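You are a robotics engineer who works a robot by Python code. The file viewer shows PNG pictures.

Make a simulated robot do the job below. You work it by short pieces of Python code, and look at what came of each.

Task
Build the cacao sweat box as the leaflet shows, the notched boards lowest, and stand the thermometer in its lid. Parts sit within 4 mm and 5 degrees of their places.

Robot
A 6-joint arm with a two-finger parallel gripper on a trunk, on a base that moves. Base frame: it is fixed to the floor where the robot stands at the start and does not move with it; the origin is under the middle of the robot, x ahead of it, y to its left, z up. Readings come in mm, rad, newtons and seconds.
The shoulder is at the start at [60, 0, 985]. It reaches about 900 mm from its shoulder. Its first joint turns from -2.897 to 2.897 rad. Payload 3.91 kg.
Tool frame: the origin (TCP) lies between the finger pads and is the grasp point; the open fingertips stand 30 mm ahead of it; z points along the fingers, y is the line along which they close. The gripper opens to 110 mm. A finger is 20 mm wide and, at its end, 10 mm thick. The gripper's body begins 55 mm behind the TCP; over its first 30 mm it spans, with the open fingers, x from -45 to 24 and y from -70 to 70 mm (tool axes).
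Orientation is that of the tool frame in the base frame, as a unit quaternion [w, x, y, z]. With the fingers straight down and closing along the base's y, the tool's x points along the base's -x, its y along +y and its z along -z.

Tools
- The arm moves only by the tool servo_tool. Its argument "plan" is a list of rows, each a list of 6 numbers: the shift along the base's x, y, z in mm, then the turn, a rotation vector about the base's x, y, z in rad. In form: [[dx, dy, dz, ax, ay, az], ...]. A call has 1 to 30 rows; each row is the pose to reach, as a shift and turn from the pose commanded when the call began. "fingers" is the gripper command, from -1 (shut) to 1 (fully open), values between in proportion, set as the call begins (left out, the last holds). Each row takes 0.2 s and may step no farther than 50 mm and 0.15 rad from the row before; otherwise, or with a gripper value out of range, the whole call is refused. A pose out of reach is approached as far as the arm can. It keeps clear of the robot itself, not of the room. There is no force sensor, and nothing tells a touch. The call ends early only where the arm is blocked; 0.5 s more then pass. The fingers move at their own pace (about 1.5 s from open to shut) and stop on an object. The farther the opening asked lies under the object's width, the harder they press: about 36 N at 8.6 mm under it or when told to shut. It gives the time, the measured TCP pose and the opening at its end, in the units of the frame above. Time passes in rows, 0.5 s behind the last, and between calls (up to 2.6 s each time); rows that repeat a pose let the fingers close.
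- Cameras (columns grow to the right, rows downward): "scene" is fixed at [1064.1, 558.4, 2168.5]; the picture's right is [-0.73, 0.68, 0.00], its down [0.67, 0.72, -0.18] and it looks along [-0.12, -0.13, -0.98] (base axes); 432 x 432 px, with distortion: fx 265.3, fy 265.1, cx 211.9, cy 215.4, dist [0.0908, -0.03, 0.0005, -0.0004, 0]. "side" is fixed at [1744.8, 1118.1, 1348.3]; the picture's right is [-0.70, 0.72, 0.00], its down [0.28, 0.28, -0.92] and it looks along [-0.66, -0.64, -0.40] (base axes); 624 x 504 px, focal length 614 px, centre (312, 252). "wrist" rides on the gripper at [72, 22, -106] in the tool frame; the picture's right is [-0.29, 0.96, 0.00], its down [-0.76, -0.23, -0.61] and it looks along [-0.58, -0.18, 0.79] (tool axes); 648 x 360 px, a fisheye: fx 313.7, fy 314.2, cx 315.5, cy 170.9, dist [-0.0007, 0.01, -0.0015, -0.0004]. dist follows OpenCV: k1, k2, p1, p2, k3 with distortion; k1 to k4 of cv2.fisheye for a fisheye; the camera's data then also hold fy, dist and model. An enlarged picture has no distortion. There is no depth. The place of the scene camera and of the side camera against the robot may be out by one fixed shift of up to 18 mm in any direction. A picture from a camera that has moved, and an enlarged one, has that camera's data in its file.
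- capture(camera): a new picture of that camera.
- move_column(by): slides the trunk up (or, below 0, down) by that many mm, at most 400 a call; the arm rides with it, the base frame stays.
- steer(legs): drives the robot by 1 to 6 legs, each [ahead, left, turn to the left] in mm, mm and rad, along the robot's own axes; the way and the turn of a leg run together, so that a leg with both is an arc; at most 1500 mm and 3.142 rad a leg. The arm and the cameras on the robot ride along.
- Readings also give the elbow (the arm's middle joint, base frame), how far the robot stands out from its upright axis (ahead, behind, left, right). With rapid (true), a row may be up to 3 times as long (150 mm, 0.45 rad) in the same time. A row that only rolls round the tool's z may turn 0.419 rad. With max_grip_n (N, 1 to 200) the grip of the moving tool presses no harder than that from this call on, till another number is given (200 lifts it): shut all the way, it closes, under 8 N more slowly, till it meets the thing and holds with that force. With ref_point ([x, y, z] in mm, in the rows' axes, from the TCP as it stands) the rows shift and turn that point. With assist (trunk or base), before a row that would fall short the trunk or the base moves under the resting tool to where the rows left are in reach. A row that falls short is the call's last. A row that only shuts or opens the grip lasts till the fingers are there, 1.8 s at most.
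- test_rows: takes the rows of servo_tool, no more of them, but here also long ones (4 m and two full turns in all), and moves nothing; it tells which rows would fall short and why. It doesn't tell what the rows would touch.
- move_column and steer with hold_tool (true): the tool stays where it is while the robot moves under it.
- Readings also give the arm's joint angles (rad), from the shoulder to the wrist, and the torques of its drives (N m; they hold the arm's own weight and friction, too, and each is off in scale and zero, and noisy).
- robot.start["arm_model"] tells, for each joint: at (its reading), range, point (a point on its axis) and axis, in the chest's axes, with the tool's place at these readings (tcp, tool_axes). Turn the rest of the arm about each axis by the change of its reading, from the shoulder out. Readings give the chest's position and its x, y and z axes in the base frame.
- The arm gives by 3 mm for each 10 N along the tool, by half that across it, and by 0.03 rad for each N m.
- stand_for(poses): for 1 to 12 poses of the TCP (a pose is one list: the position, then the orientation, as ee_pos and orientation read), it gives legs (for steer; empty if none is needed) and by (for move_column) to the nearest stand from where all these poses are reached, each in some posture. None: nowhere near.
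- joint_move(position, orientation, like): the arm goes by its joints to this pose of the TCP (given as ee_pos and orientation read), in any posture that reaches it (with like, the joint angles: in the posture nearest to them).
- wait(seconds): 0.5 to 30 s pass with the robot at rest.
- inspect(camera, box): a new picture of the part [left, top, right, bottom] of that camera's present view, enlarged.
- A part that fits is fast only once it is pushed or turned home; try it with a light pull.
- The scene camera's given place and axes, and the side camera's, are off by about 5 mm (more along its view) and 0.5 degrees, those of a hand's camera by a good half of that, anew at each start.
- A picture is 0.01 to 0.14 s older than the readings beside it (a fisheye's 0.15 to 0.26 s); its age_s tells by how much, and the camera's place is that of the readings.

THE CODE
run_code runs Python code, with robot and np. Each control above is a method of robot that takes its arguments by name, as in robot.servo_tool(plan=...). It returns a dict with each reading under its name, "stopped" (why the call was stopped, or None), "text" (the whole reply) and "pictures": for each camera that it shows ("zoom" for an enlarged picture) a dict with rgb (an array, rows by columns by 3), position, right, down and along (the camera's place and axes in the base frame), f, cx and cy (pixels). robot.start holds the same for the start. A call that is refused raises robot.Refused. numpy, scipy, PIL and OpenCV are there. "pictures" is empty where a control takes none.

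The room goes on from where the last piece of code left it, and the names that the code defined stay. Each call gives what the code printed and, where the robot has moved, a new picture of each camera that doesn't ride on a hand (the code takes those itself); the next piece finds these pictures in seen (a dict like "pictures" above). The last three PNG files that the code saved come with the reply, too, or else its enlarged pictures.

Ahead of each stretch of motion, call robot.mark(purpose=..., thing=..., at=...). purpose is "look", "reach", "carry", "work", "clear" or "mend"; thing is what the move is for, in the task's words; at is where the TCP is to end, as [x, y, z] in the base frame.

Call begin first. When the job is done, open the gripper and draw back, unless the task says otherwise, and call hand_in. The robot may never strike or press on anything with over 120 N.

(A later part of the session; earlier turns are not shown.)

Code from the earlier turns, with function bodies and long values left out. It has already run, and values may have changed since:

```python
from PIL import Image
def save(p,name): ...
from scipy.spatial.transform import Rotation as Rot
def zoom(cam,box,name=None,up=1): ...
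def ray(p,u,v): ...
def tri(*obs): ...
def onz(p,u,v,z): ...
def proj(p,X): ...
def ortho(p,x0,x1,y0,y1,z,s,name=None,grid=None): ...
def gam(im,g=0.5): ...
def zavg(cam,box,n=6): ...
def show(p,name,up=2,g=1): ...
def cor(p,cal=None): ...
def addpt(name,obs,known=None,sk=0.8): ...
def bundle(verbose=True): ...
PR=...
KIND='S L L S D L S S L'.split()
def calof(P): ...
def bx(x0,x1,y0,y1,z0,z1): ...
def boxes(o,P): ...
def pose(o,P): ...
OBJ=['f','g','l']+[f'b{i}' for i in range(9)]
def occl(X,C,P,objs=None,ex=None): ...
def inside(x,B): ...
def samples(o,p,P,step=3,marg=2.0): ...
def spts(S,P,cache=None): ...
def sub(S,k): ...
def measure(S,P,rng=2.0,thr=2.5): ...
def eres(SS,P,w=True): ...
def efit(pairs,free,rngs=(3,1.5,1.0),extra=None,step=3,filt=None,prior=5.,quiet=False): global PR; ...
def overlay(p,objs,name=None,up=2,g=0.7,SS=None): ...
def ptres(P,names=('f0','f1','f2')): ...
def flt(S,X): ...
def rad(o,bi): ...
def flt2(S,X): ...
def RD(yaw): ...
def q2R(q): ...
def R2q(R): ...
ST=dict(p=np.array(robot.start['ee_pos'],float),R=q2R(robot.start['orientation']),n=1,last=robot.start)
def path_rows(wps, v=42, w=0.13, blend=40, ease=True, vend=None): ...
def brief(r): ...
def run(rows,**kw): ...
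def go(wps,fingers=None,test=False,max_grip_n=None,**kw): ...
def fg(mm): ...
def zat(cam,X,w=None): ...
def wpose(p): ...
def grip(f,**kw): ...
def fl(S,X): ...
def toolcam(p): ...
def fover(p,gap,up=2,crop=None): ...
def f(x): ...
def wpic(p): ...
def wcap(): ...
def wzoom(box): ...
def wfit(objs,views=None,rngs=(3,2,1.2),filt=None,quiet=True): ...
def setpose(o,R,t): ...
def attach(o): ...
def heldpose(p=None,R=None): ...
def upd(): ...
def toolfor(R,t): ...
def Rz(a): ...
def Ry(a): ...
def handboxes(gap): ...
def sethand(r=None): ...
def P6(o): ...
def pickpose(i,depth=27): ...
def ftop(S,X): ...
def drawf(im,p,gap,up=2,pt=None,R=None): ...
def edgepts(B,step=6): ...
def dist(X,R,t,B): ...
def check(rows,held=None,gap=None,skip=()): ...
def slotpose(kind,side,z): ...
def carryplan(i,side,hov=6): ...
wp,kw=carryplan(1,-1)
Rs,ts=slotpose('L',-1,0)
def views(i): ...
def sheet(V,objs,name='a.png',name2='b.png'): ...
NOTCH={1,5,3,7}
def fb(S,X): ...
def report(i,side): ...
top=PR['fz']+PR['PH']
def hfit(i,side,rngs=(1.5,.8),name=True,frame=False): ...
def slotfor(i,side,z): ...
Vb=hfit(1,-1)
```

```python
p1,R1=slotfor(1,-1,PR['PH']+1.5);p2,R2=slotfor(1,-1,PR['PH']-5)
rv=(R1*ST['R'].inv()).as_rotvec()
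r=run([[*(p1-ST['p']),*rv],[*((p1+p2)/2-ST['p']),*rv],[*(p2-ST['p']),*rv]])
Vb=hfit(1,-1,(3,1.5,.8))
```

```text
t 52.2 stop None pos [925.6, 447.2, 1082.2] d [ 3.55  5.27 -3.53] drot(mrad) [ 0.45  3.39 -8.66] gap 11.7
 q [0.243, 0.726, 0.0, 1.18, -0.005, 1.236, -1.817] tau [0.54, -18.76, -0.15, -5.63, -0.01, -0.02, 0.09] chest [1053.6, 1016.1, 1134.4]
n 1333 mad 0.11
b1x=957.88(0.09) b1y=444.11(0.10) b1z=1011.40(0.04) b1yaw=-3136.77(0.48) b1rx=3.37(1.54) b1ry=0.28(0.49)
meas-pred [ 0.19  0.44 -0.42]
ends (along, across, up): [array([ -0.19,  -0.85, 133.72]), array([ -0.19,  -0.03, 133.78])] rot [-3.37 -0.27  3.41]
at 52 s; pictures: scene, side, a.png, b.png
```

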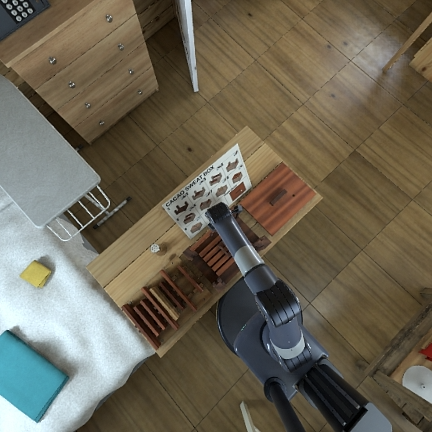

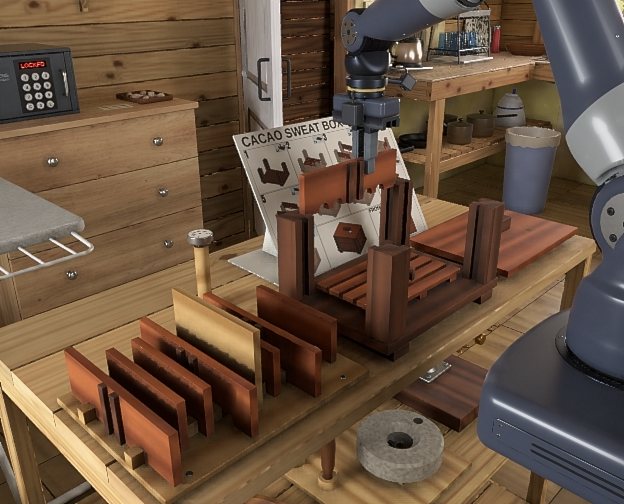

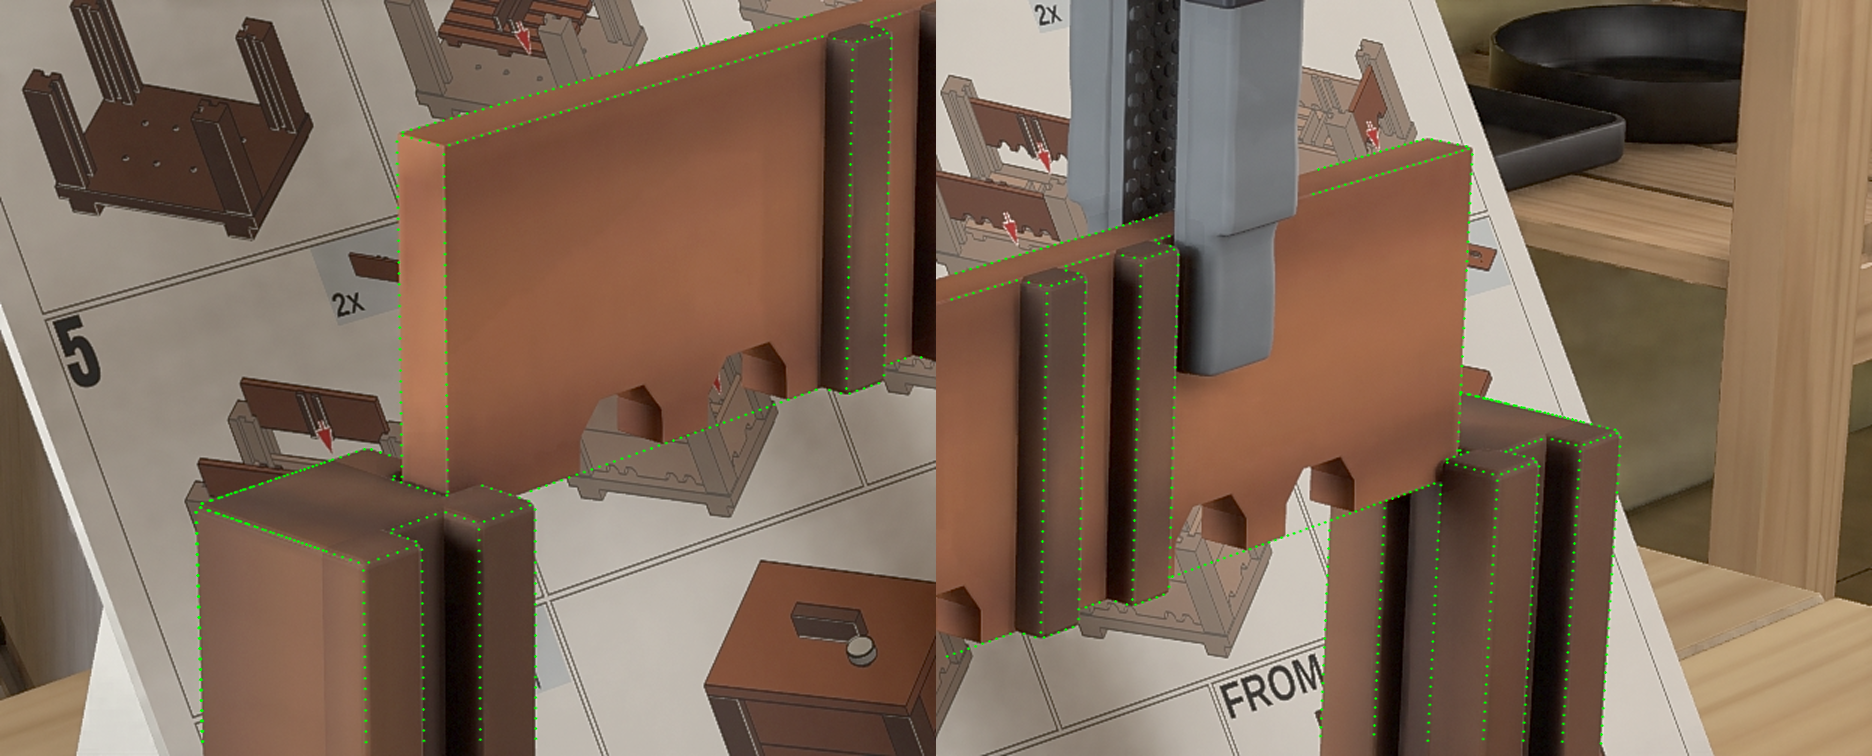

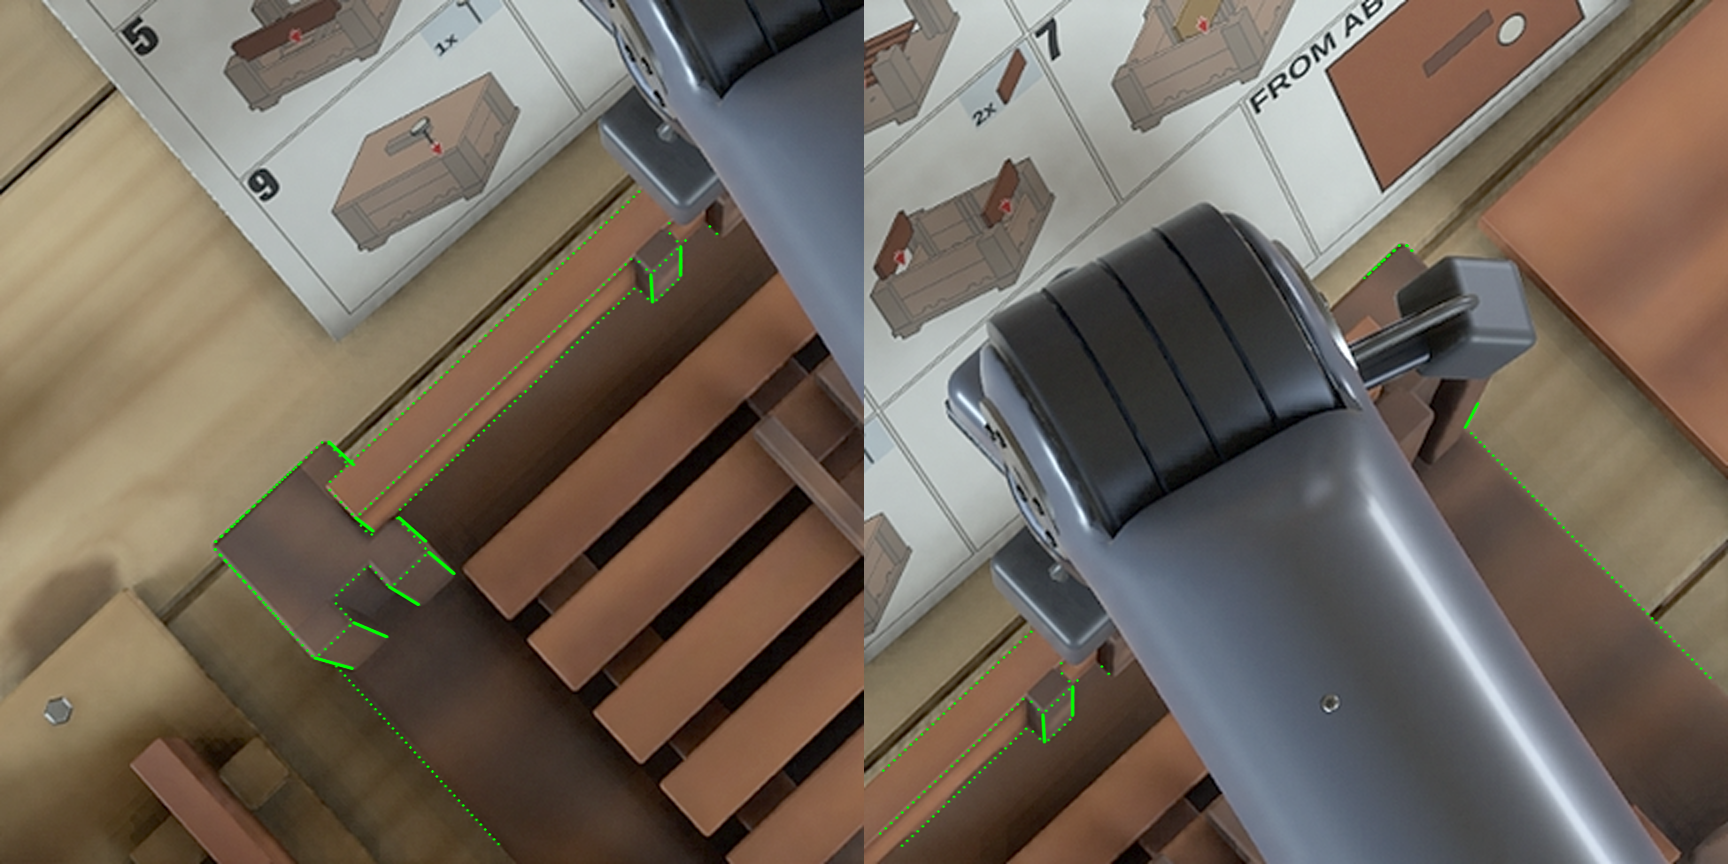

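```python
p2,R2=slotfor(1,-1,-0.3)
R2=Rot.from_rotvec([0.002,0,-0.003])*R2
rows=path_rows([(p2,R2)],v=22);rows[:,:2]=rows[-1,:2];rows[:,3:]=rows[-1,3:];check(rows,'b1')
r=run(rows)
Vb=hfit(1,-1,(3,1.5,.8),frame=True)
```

```text
0:z1078 h74f o0f | 1:z1064 h69f o0f | 2:z1045 h66f o0f | 3:z1026 h65f o0f | 4:z1007 h65f o0f | 5:z987 h58g o0f | 6:z970 h45g o0f | 7:z958 h33g o0f | 8:z952 h27g o-0f
t 54.4 stop None pos [924.3, 444.3, 948.8] d [ 2.47  2.44 -2.88] drot(mrad) [-0.16  3.65 -2.25] gap 11.7
 q [0.244, 0.93, 0.0, 1.271, -0.005, 0.939, -1.815] tau [-0.46, -20.04, 0.01, -4.56, -0.1, -0.09, 0.15] chest [1053.5, 1016.0, 1134.4]
n 3453 mad 0.13
b1x=957.43(0.13) b1y=443.31(0.18) b1z=878.64(0.09) b1yaw=3143.95(1.79) b1rx=3.10(2.37) b1ry=1.48(1.27) fx=957.53(0.03) fy=537.99(0.03) fyaw=1.54(0.14)
meas-pred [-0.27 -0.4   1.29]
ends (along, across, up): [array([0.25, 0.2 , 0.82]), array([0.25, 0.39, 1.17])] rot [-3.11 -1.47  0.81]
at 54 s; pictures: scene, side, a.png, b.png
```

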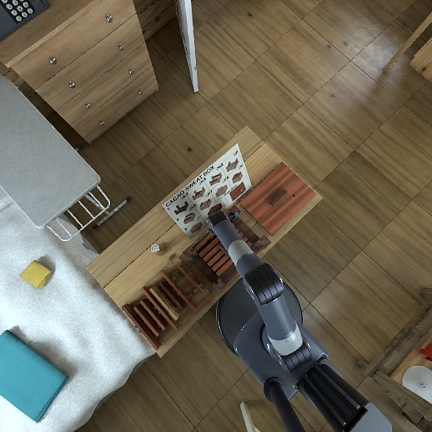

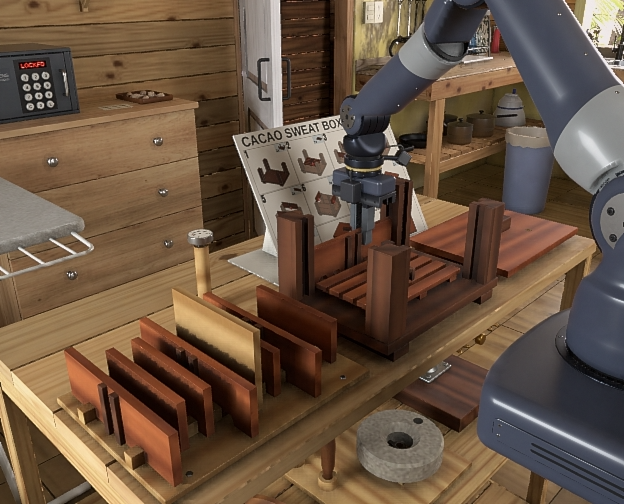

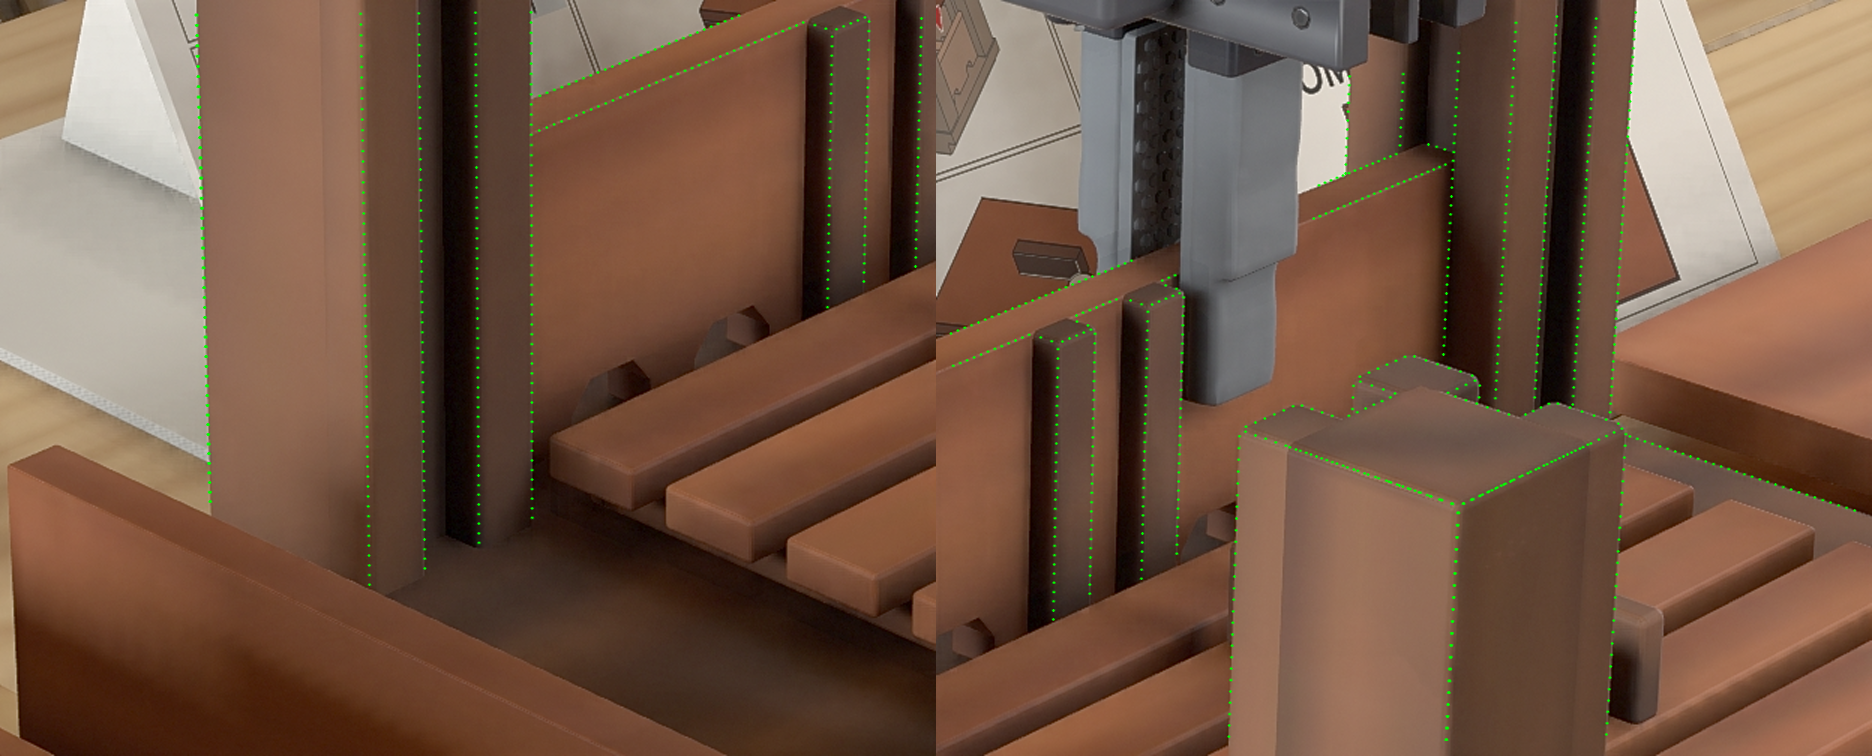

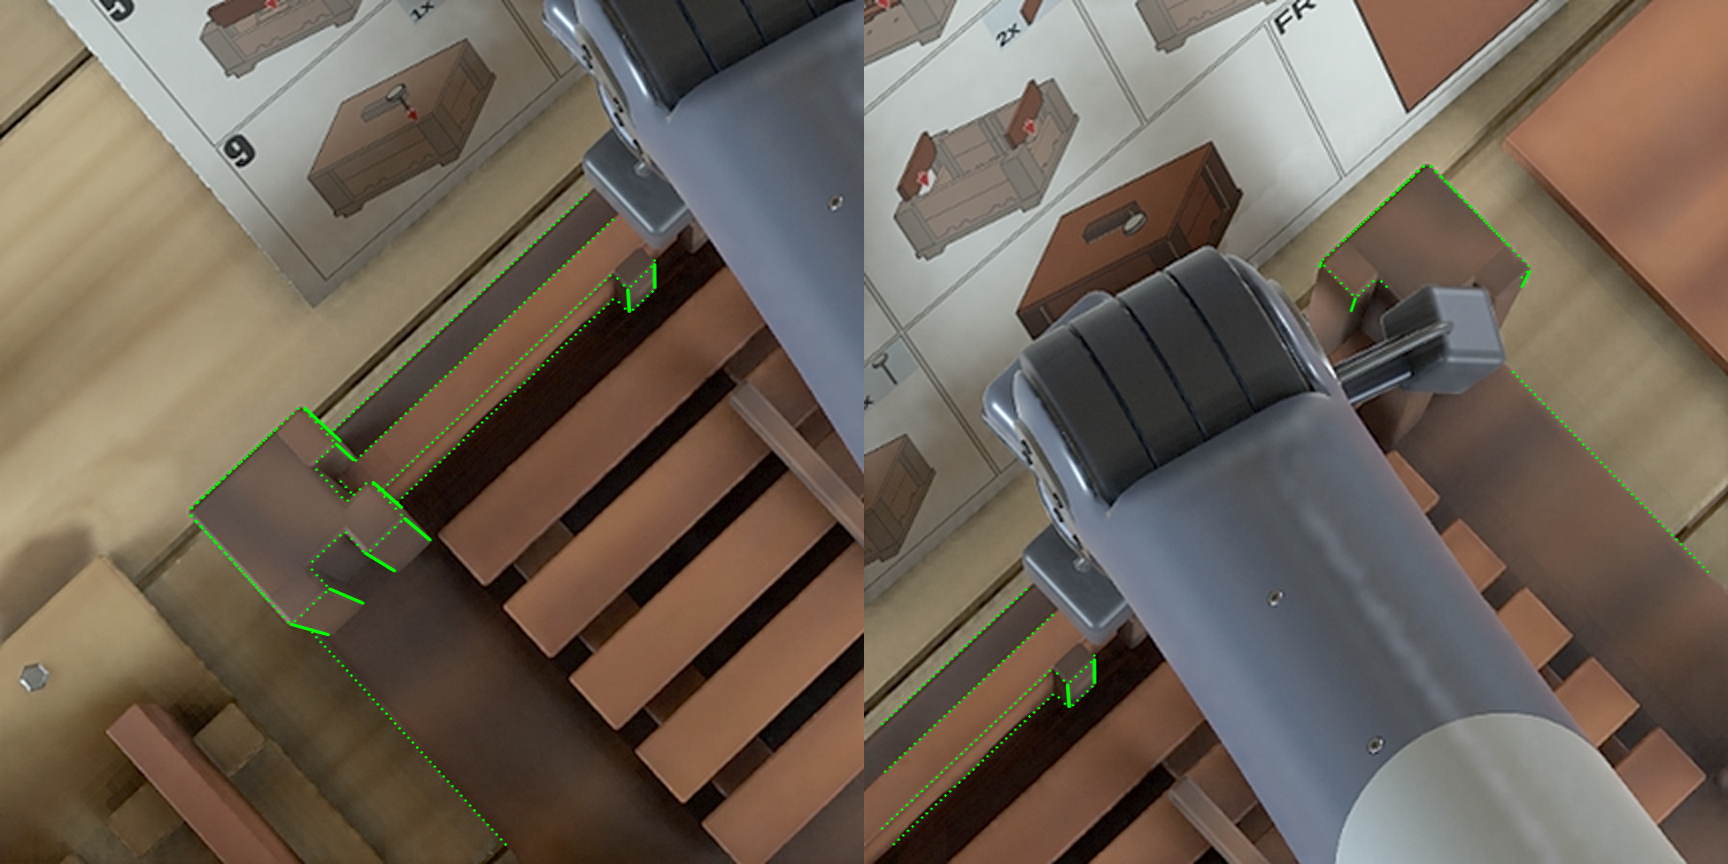

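```python
robot.mark(purpose='clear',thing='notched long board',at=[float(x) for x in ST['p']+[0,0,120]])
r=grip(fg(24));PR['b1z']=PR['fz']
pk,Rk=pickpose(5,24)
a=ST['p'].copy();a[2]=1085;b=pk.copy();b[2]=1070
wp=[(a,ST['R']),(b,Rk),(pk+[0,0,46],Rk)];kw=dict(blend=[55,50])
rows=go(wp,test=True,**kw);check(rows,None,24)
```

```text
t 54.9 stop None pos [925.9, 444.4, 948.7] d [ 4.07  2.54 -2.98] drot(mrad) [ 1.83  1.65 -8.25] gap 23.8
 q [0.241, 0.93, 0.0, 1.271, -0.005, 0.941, -1.805] tau [0.15, -19.27, -0.09, -4.52, -0.01, 0.11, 0.14] chest [1053.6, 1016.0, 1134.4]
19 every row is in reach
0:z967 h5b1 | 1:z999 h5b1 | 2:z1039 h35b1 | 3:z1075 h72f | 4:z1083 h91f | 5:z1082 h60f | 6:z1081 h40f | 7:z1080 h33f | 8:z1078 h32f | 9:z1077 h32f | 10:z1076 h49f | 11:z1075 h78f | 12:z1074 h84b4 | 13:z1072 h73b4 | 14:z1071 h71b4 | 15:z1049 h50b4 | 16:z1012 h15b4 | 17:z986 h9b4 | 18:z974 h6b4
at 55 s; pictures: scene, side
```

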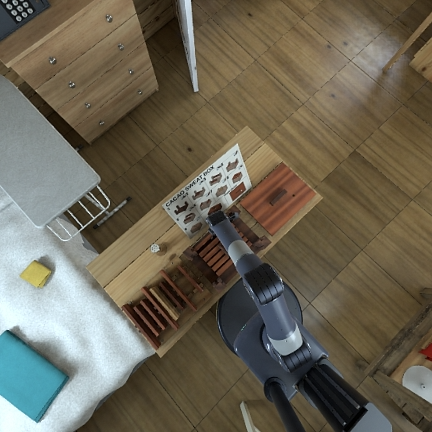

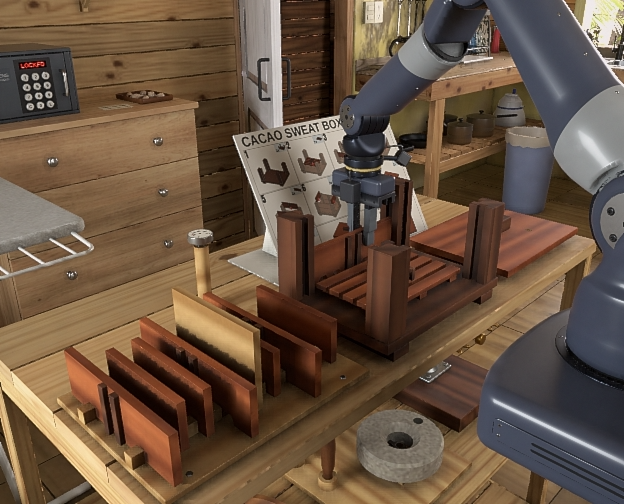

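```python
b[2]=1085;wp=[(a,ST['R']),(b,Rk),(pk+[0,0,46],Rk)]
robot.mark(purpose='reach',thing='notched long board',at=[float(x) for x in pk])
r=go(wp,**kw)
RACK=lambda:[f'b{i}' for i in range(9) if PR[f'b{i}x']>1150]
w,pt,Rt=wfit(RACK()+['f'],filt=ftop);overlay(w,OBJ,'a.png',2)
Hd=zat('side',ST['p']+[0,0,0],130);im=overlay(Hd,OBJ,None,2)
Image.fromarray(drawf(im,Hd,r['finger_gap'],2,pt,Rt)).save('b.png')
def placed(i,side,extra=()):
    o=f'b{i}';sethand();Vb=views(i)
    efit([(ob,p) for p in Vb for ob in [o]],P6(o),(2,1),filt=fb,step=2);report(i,side);return Vb
Vb=placed(1,-1)
```

```text
t 59.7 stop None pos [1360.5, 560.6, 970.2] d [ 3.55  2.93 -3.48] drot(mrad) [-1.42  4.24 -4.12] gap 23.8
 q [-0.66, 0.833, 0.0, 1.381, -0.003, 0.927, 0.661] tau [0.39, -17.4, -0.15, -4.47, 0.0, 0.13, 0.05] chest [1054.8, 1017.9, 1134.9]
wrist fit mad 0.26 tcp-cmd [-0.67  1.34 -0.45] rot [-3.21  0.18 -0.07]
n 1424 mad 0.13
b1x=957.35(0.10) b1y=443.17(0.11) b1z=878.00(0.05) b1yaw=3141.88(0.82) b1rx=0.53(1.71) b1ry=-0.20(0.83)
ends (along, across, up): [array([0.33, 0.59, 0.37]), array([0.33, 0.29, 0.32])] rot [-0.53  0.2  -1.25]
at 60 s; pictures: scene, side, a.png, b.png
```

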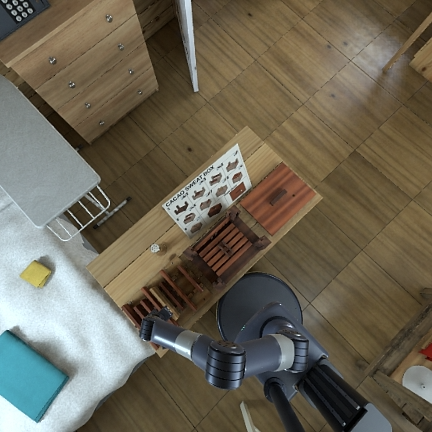

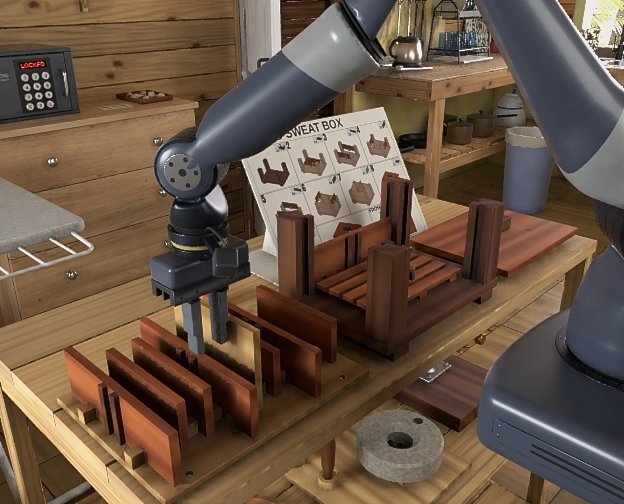

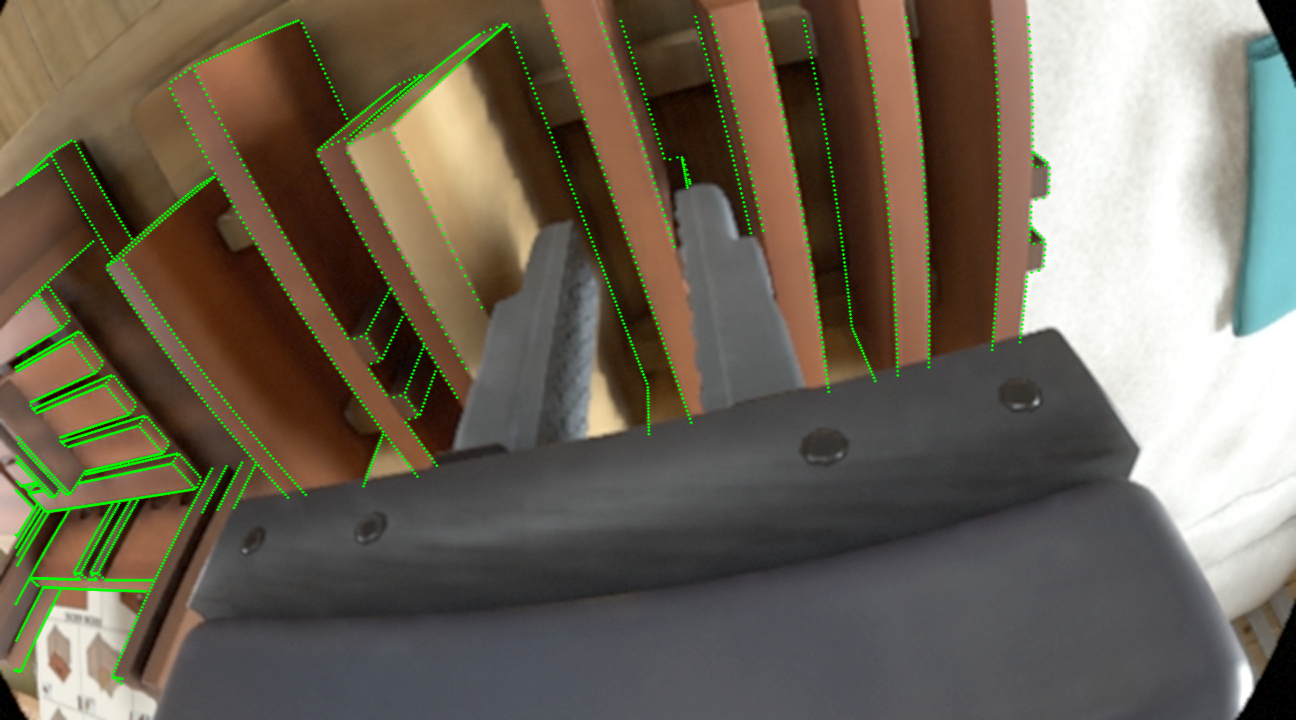

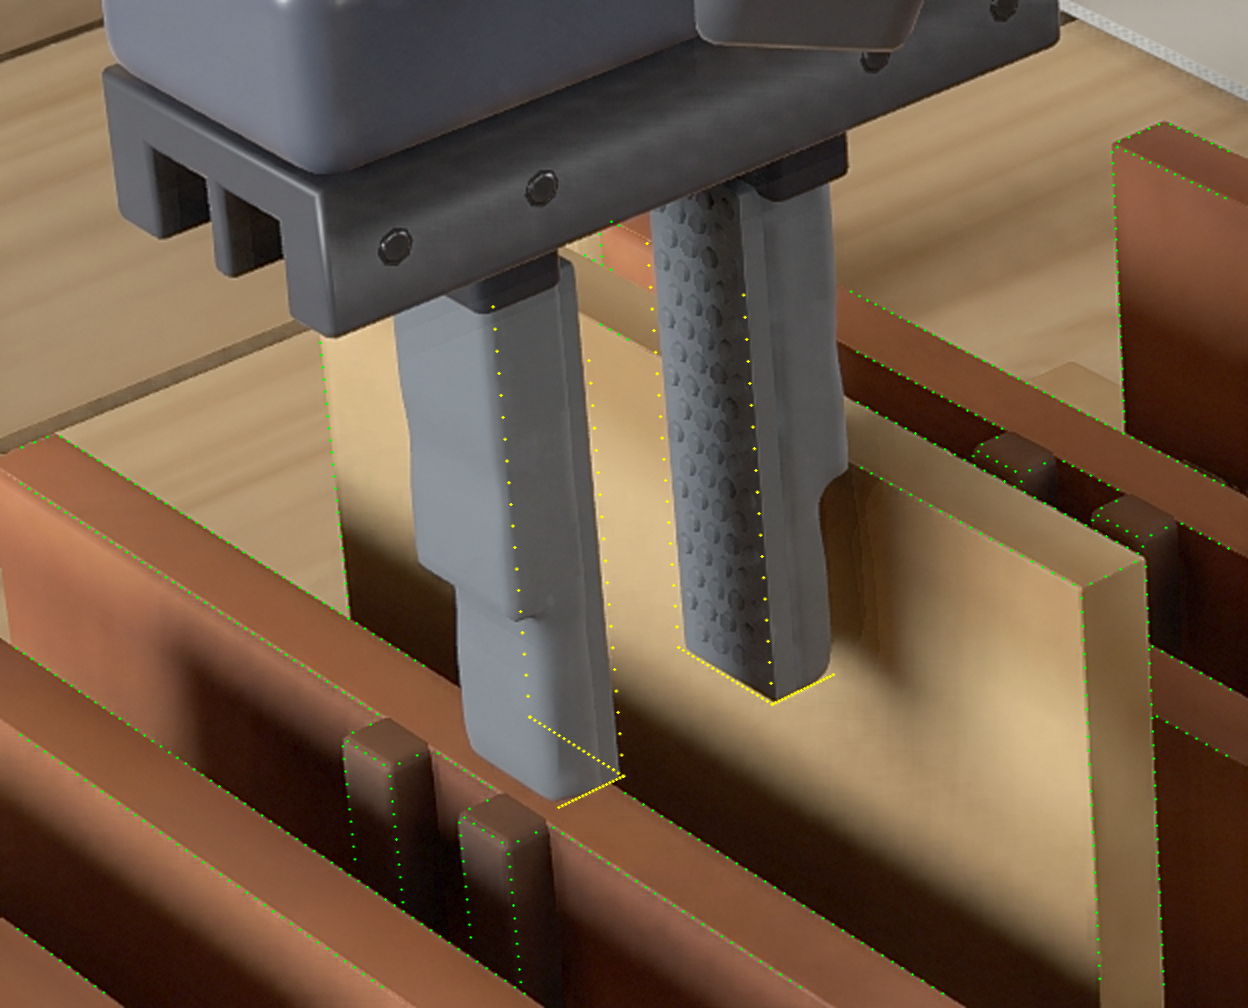

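```python
r=go([(pk+[.4,-.3,.3],Rk)],v=22)
r=grip(-1);attach('b5')
wp,kw=carryplan(5,1,4.5);rows=go(wp,test=True,**kw);check(rows,'b5')
```

```text
t 60.9 stop None pos [1361.1, 560.3, 924.4] d [ 3.75  2.93 -3.58] drot(mrad) [-0.    2.83 -4.12] gap 23.8
 q [-0.66, 0.922, 0.0, 1.386, -0.003, 0.834, 0.663] tau [-0.5, -18.57, 0.02, -4.18, -0.03, 0.01, 0.15] chest [1054.9, 1017.9, 1134.9]
t 61.7 stop None pos [1361.2, 560.7, 923.9] d [ 3.85  3.33 -4.08] drot(mrad) [ 1.41  4.24 -4.12] gap 11.5
 q [-0.66, 0.923, 0.0, 1.386, -0.002, 0.834, 0.661] tau [0.62, -19.11, -0.2, -4.35, -0.02, 0.1, 0.03] chest [1054.9, 1017.8, 1134.8]
19 every row is in reach
0:z944 h11b4 o18b6 | 1:z975 h11b4 o18b6 | 2:z1016 h16b4 o18b6 | 3:z1057 h34b4 o25b4 | 4:z1098 h73b4 o36b4 | 5:z1132 h110b4 o66b4 | 6:z1137 h135b4 o89b4 | 7:z1137 h138b4 o92b4 | 8:z1136 h140b4 o71f | 9:z1135 h124f o44f | 10:z1135 h103f o43f | 11:z1134 h90f o45f | 12:z1133 h86f o41f | 13:z1133 h86f o40f | 14:z1132 h85f o40f | 15:z1131 h85f o39f | 16:z1130 h92f o37f | 17:z1110 h93f o17f | 18:z1097 h85f o5f
at 62 s; pictures: scene, side
```

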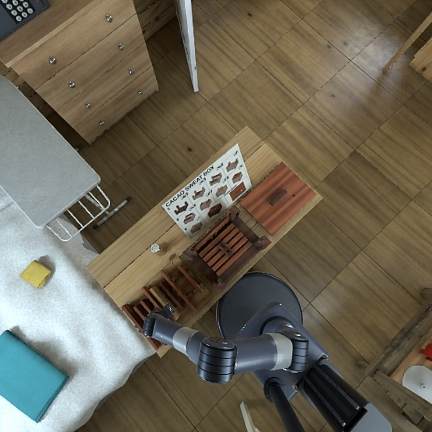

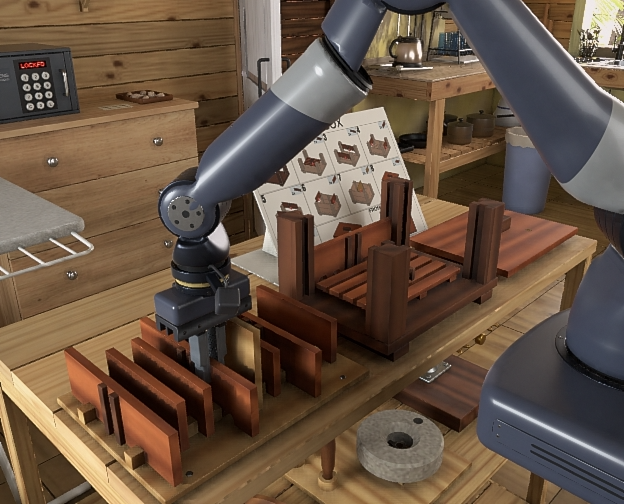

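```python
Rs,ts=slotpose('L',1,0)
robot.mark(purpose='carry',thing='notched long board',at=[float(x) for x in toolfor(Rs,ts)[0]])
r=go(wp,**kw)
Vb=hfit(5,1,(3,1.5,.8),frame=True)
```

```text
t 66.4 stop None pos [994.6, 636.0, 1093.1] d [ 3.51  3.98 -3.82] drot(mrad) [-2.   -6.   -5.54] gap 11.0
 q [0.185, 0.23, 0.0, 1.874, 0.005, 1.037, 1.384] tau [0.14, -8.96, -0.18, -5.23, -0.04, 0.1, 0.07] chest [1054.7, 1017.9, 1134.6]
n 2957 mad 0.11
b5x=956.99(0.15) b5y=632.46(0.11) b5z=1020.61(0.06) b5yaw=-2.06(0.41) b5rx=1.61(1.42) b5ry=-3.56(0.48) fx=957.44(0.04) fy=537.94(0.04) fyaw=1.26(0.21)
meas-pred [-0.4   0.09 -0.71]
ends (along, across, up): [array([ -0.33,   0.54, 142.53]), array([ -0.33,  -0.26, 143.38])] rot [ 1.61 -3.56 -3.32]
at 66 s; pictures: scene, side, a.png, b.png
```

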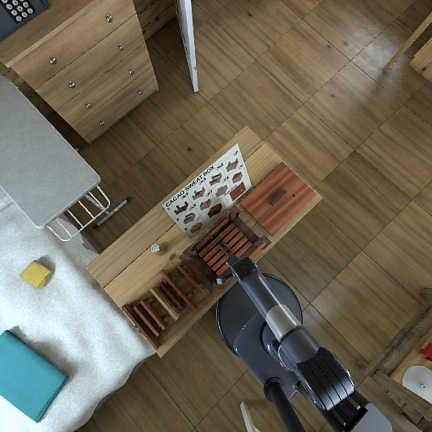

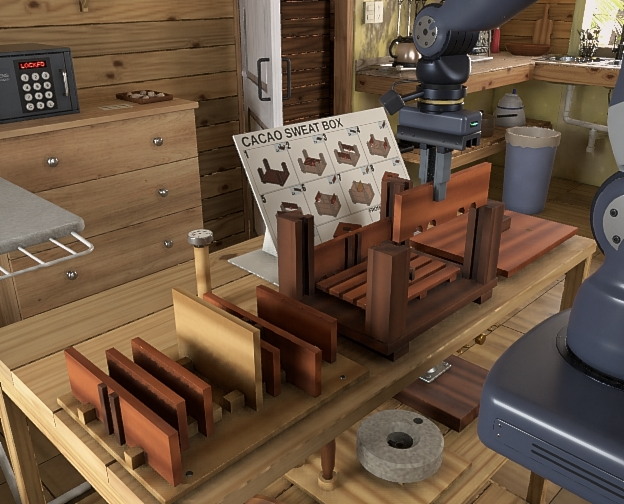

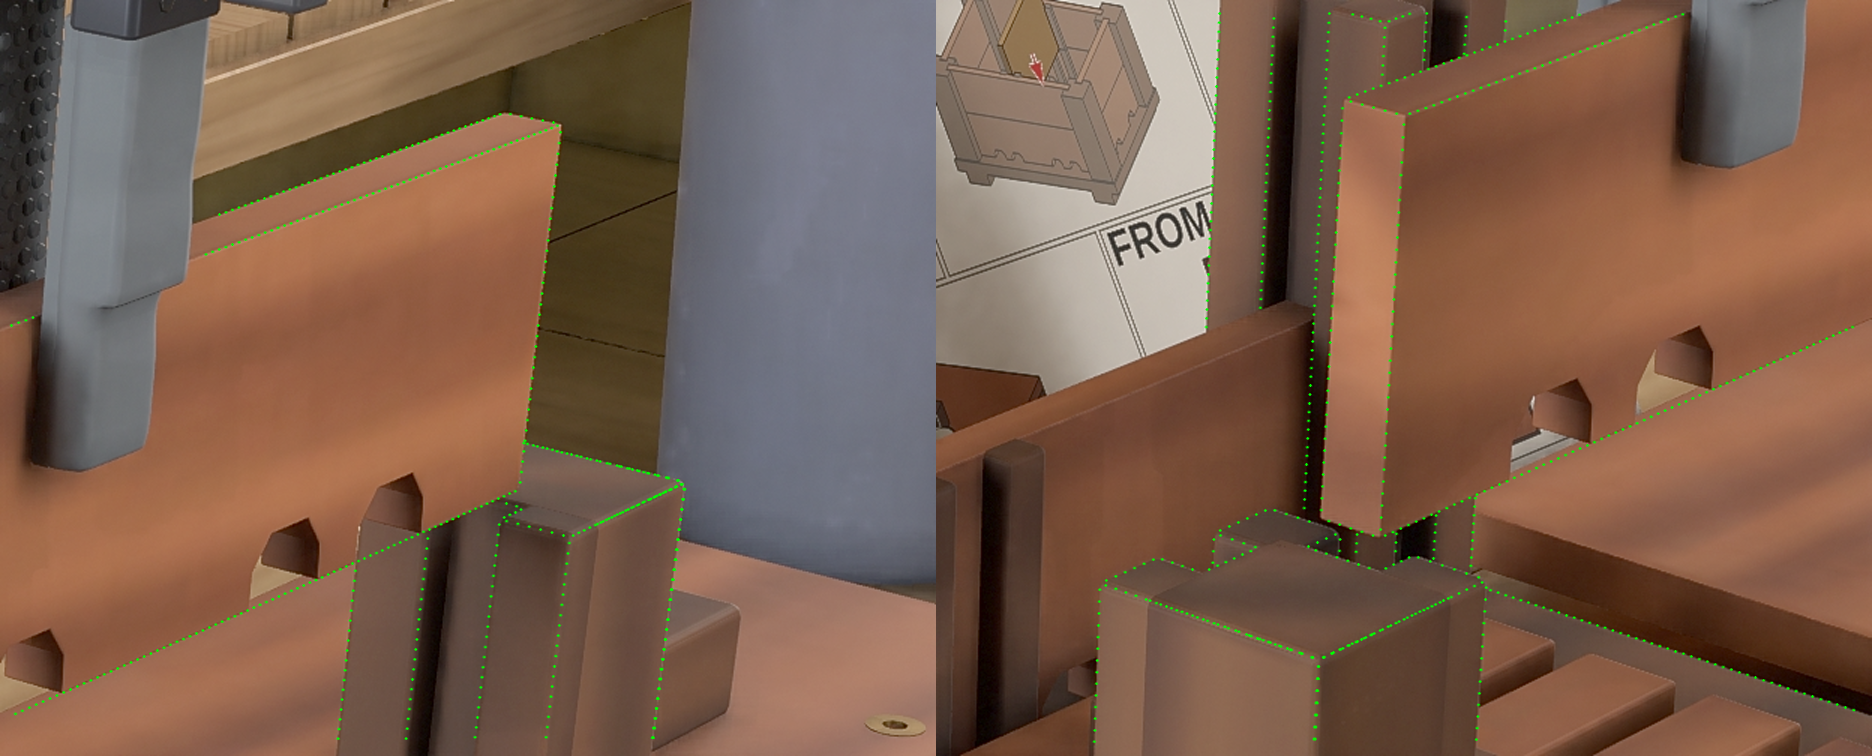

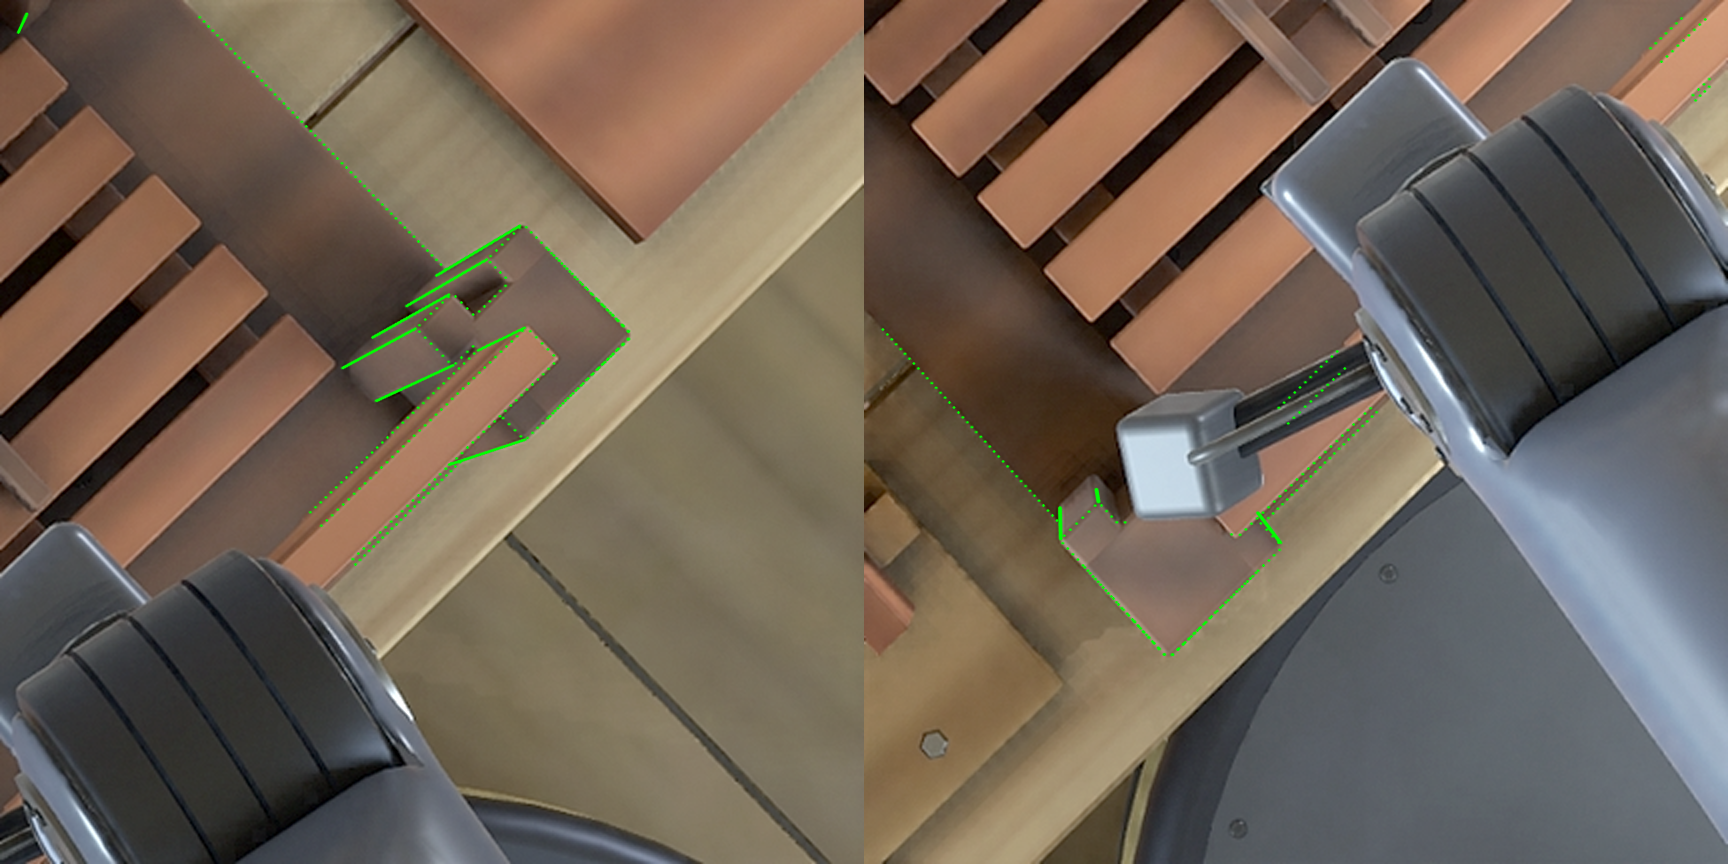

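```python
def enter(i,side,depth=5,name=False):
    p1,R1=slotfor(i,side,PR['PH']+1.8);p2,R2=slotfor(i,side,PR['PH']-depth)
    rv=(R1*ST['R'].inv()).as_rotvec()
    r=run([[*(p1-ST['p']),*rv],[*((p1+p2)/2-ST['p']),*rv],[*(p2-ST['p']),*rv]])
    Vb=hfit(i,side,(3,1.5,.8),name=name)
    o=f'b{i}';R,t=pose(o,PR);L=boxes(o,PR)[0][3]
    zs=[(R@[s*L,0,0]+t)[2]-PR['fz']-PR['PH'] for s in(-1,1)]
    ok=max(zs)<-depth+1.8 and not r['stopped'];print('entered',ok,zs)
    if not ok: sheet(Vb,['f',o])
    return ok
def home(i,side,z):
    p2,R2=slotfor(i,side,z)
    d=(R2*ST['R'].inv()).as_rotvec()*[.5,.5,.5];R2=Rot.from_rotvec(d)*ST['R']
    rows=path_rows([(p2,R2)],v=22);k=np.minimum(1,(np.arange(len(rows))+1)/2)[:,None];rows[:,:2]=rows[-1,:2]*k;rows[:,3:]=rows[-1,3:]*k
    r=run(rows)
    return hfit(i,side,(3,1.5,.8),frame=True)
if enter(5,1): Vb=home(5,1,-0.3)
```

```text
t 67.3 stop None pos [993.8, 634.9, 1086.1] d [ 2.11  2.78 -1.9 ] drot(mrad) [ 1.62 -9.57 -8.85] gap 11.0
 q [0.185, 0.248, 0.0, 1.887, 0.005, 1.009, 1.384] tau [0.25, -9.35, -0.11, -4.98, -0.03, -0.03, 0.07] chest [1054.7, 1017.8, 1134.6]
n 800 mad 0.07
b5x=957.27(0.15) b5y=632.21(0.11) b5z=1012.37(0.06) b5yaw=-1.94(0.41) b5rx=1.15(1.48) b5ry=-4.05(0.53)
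meas-pred [-0.06 -0.12  0.56]
ends (along, across, up): [array([ -0.05,   0.27, 134.23]), array([ -0.06,  -0.5 , 135.21])] rot [ 1.15 -4.05 -3.2 ]
entered True [np.float64(-4.930043069301746), np.float64(-3.9581688974951703)]
t 69.7 stop None pos [994.7, 634.9, 949.9] d [ 2.65  2.46 -2.94] drot(mrad) [  2.16  -1.59 -12.46] gap 11.0
 q [0.18, 0.578, 0.0, 2.004, -0.005, 0.559, 1.398] tau [0.19, -11.55, -0.07, -1.78, 0.06, 0.18, -0.09] chest [1054.7, 1017.7, 1134.6]
n 3028 mad 0.12
b5x=957.00(1.07) b5y=632.23(0.27) b5z=878.20(0.09) b5yaw=-0.51(0.99) b5rx=3.09(3.93) b5ry=-1.00(1.17) fx=957.46(0.04) fy=537.92(0.03) fyaw=1.62(0.16)
meas-pred [-0.47 -0.19  0.92]
ends (along, across, up): [array([-0.3 ,  0.19,  0.43]), array([-0.3 , -0.32,  0.67])] rot [ 3.09 -1.   -2.14]
at 70 s; pictures: scene, side, a.png, b.png
```

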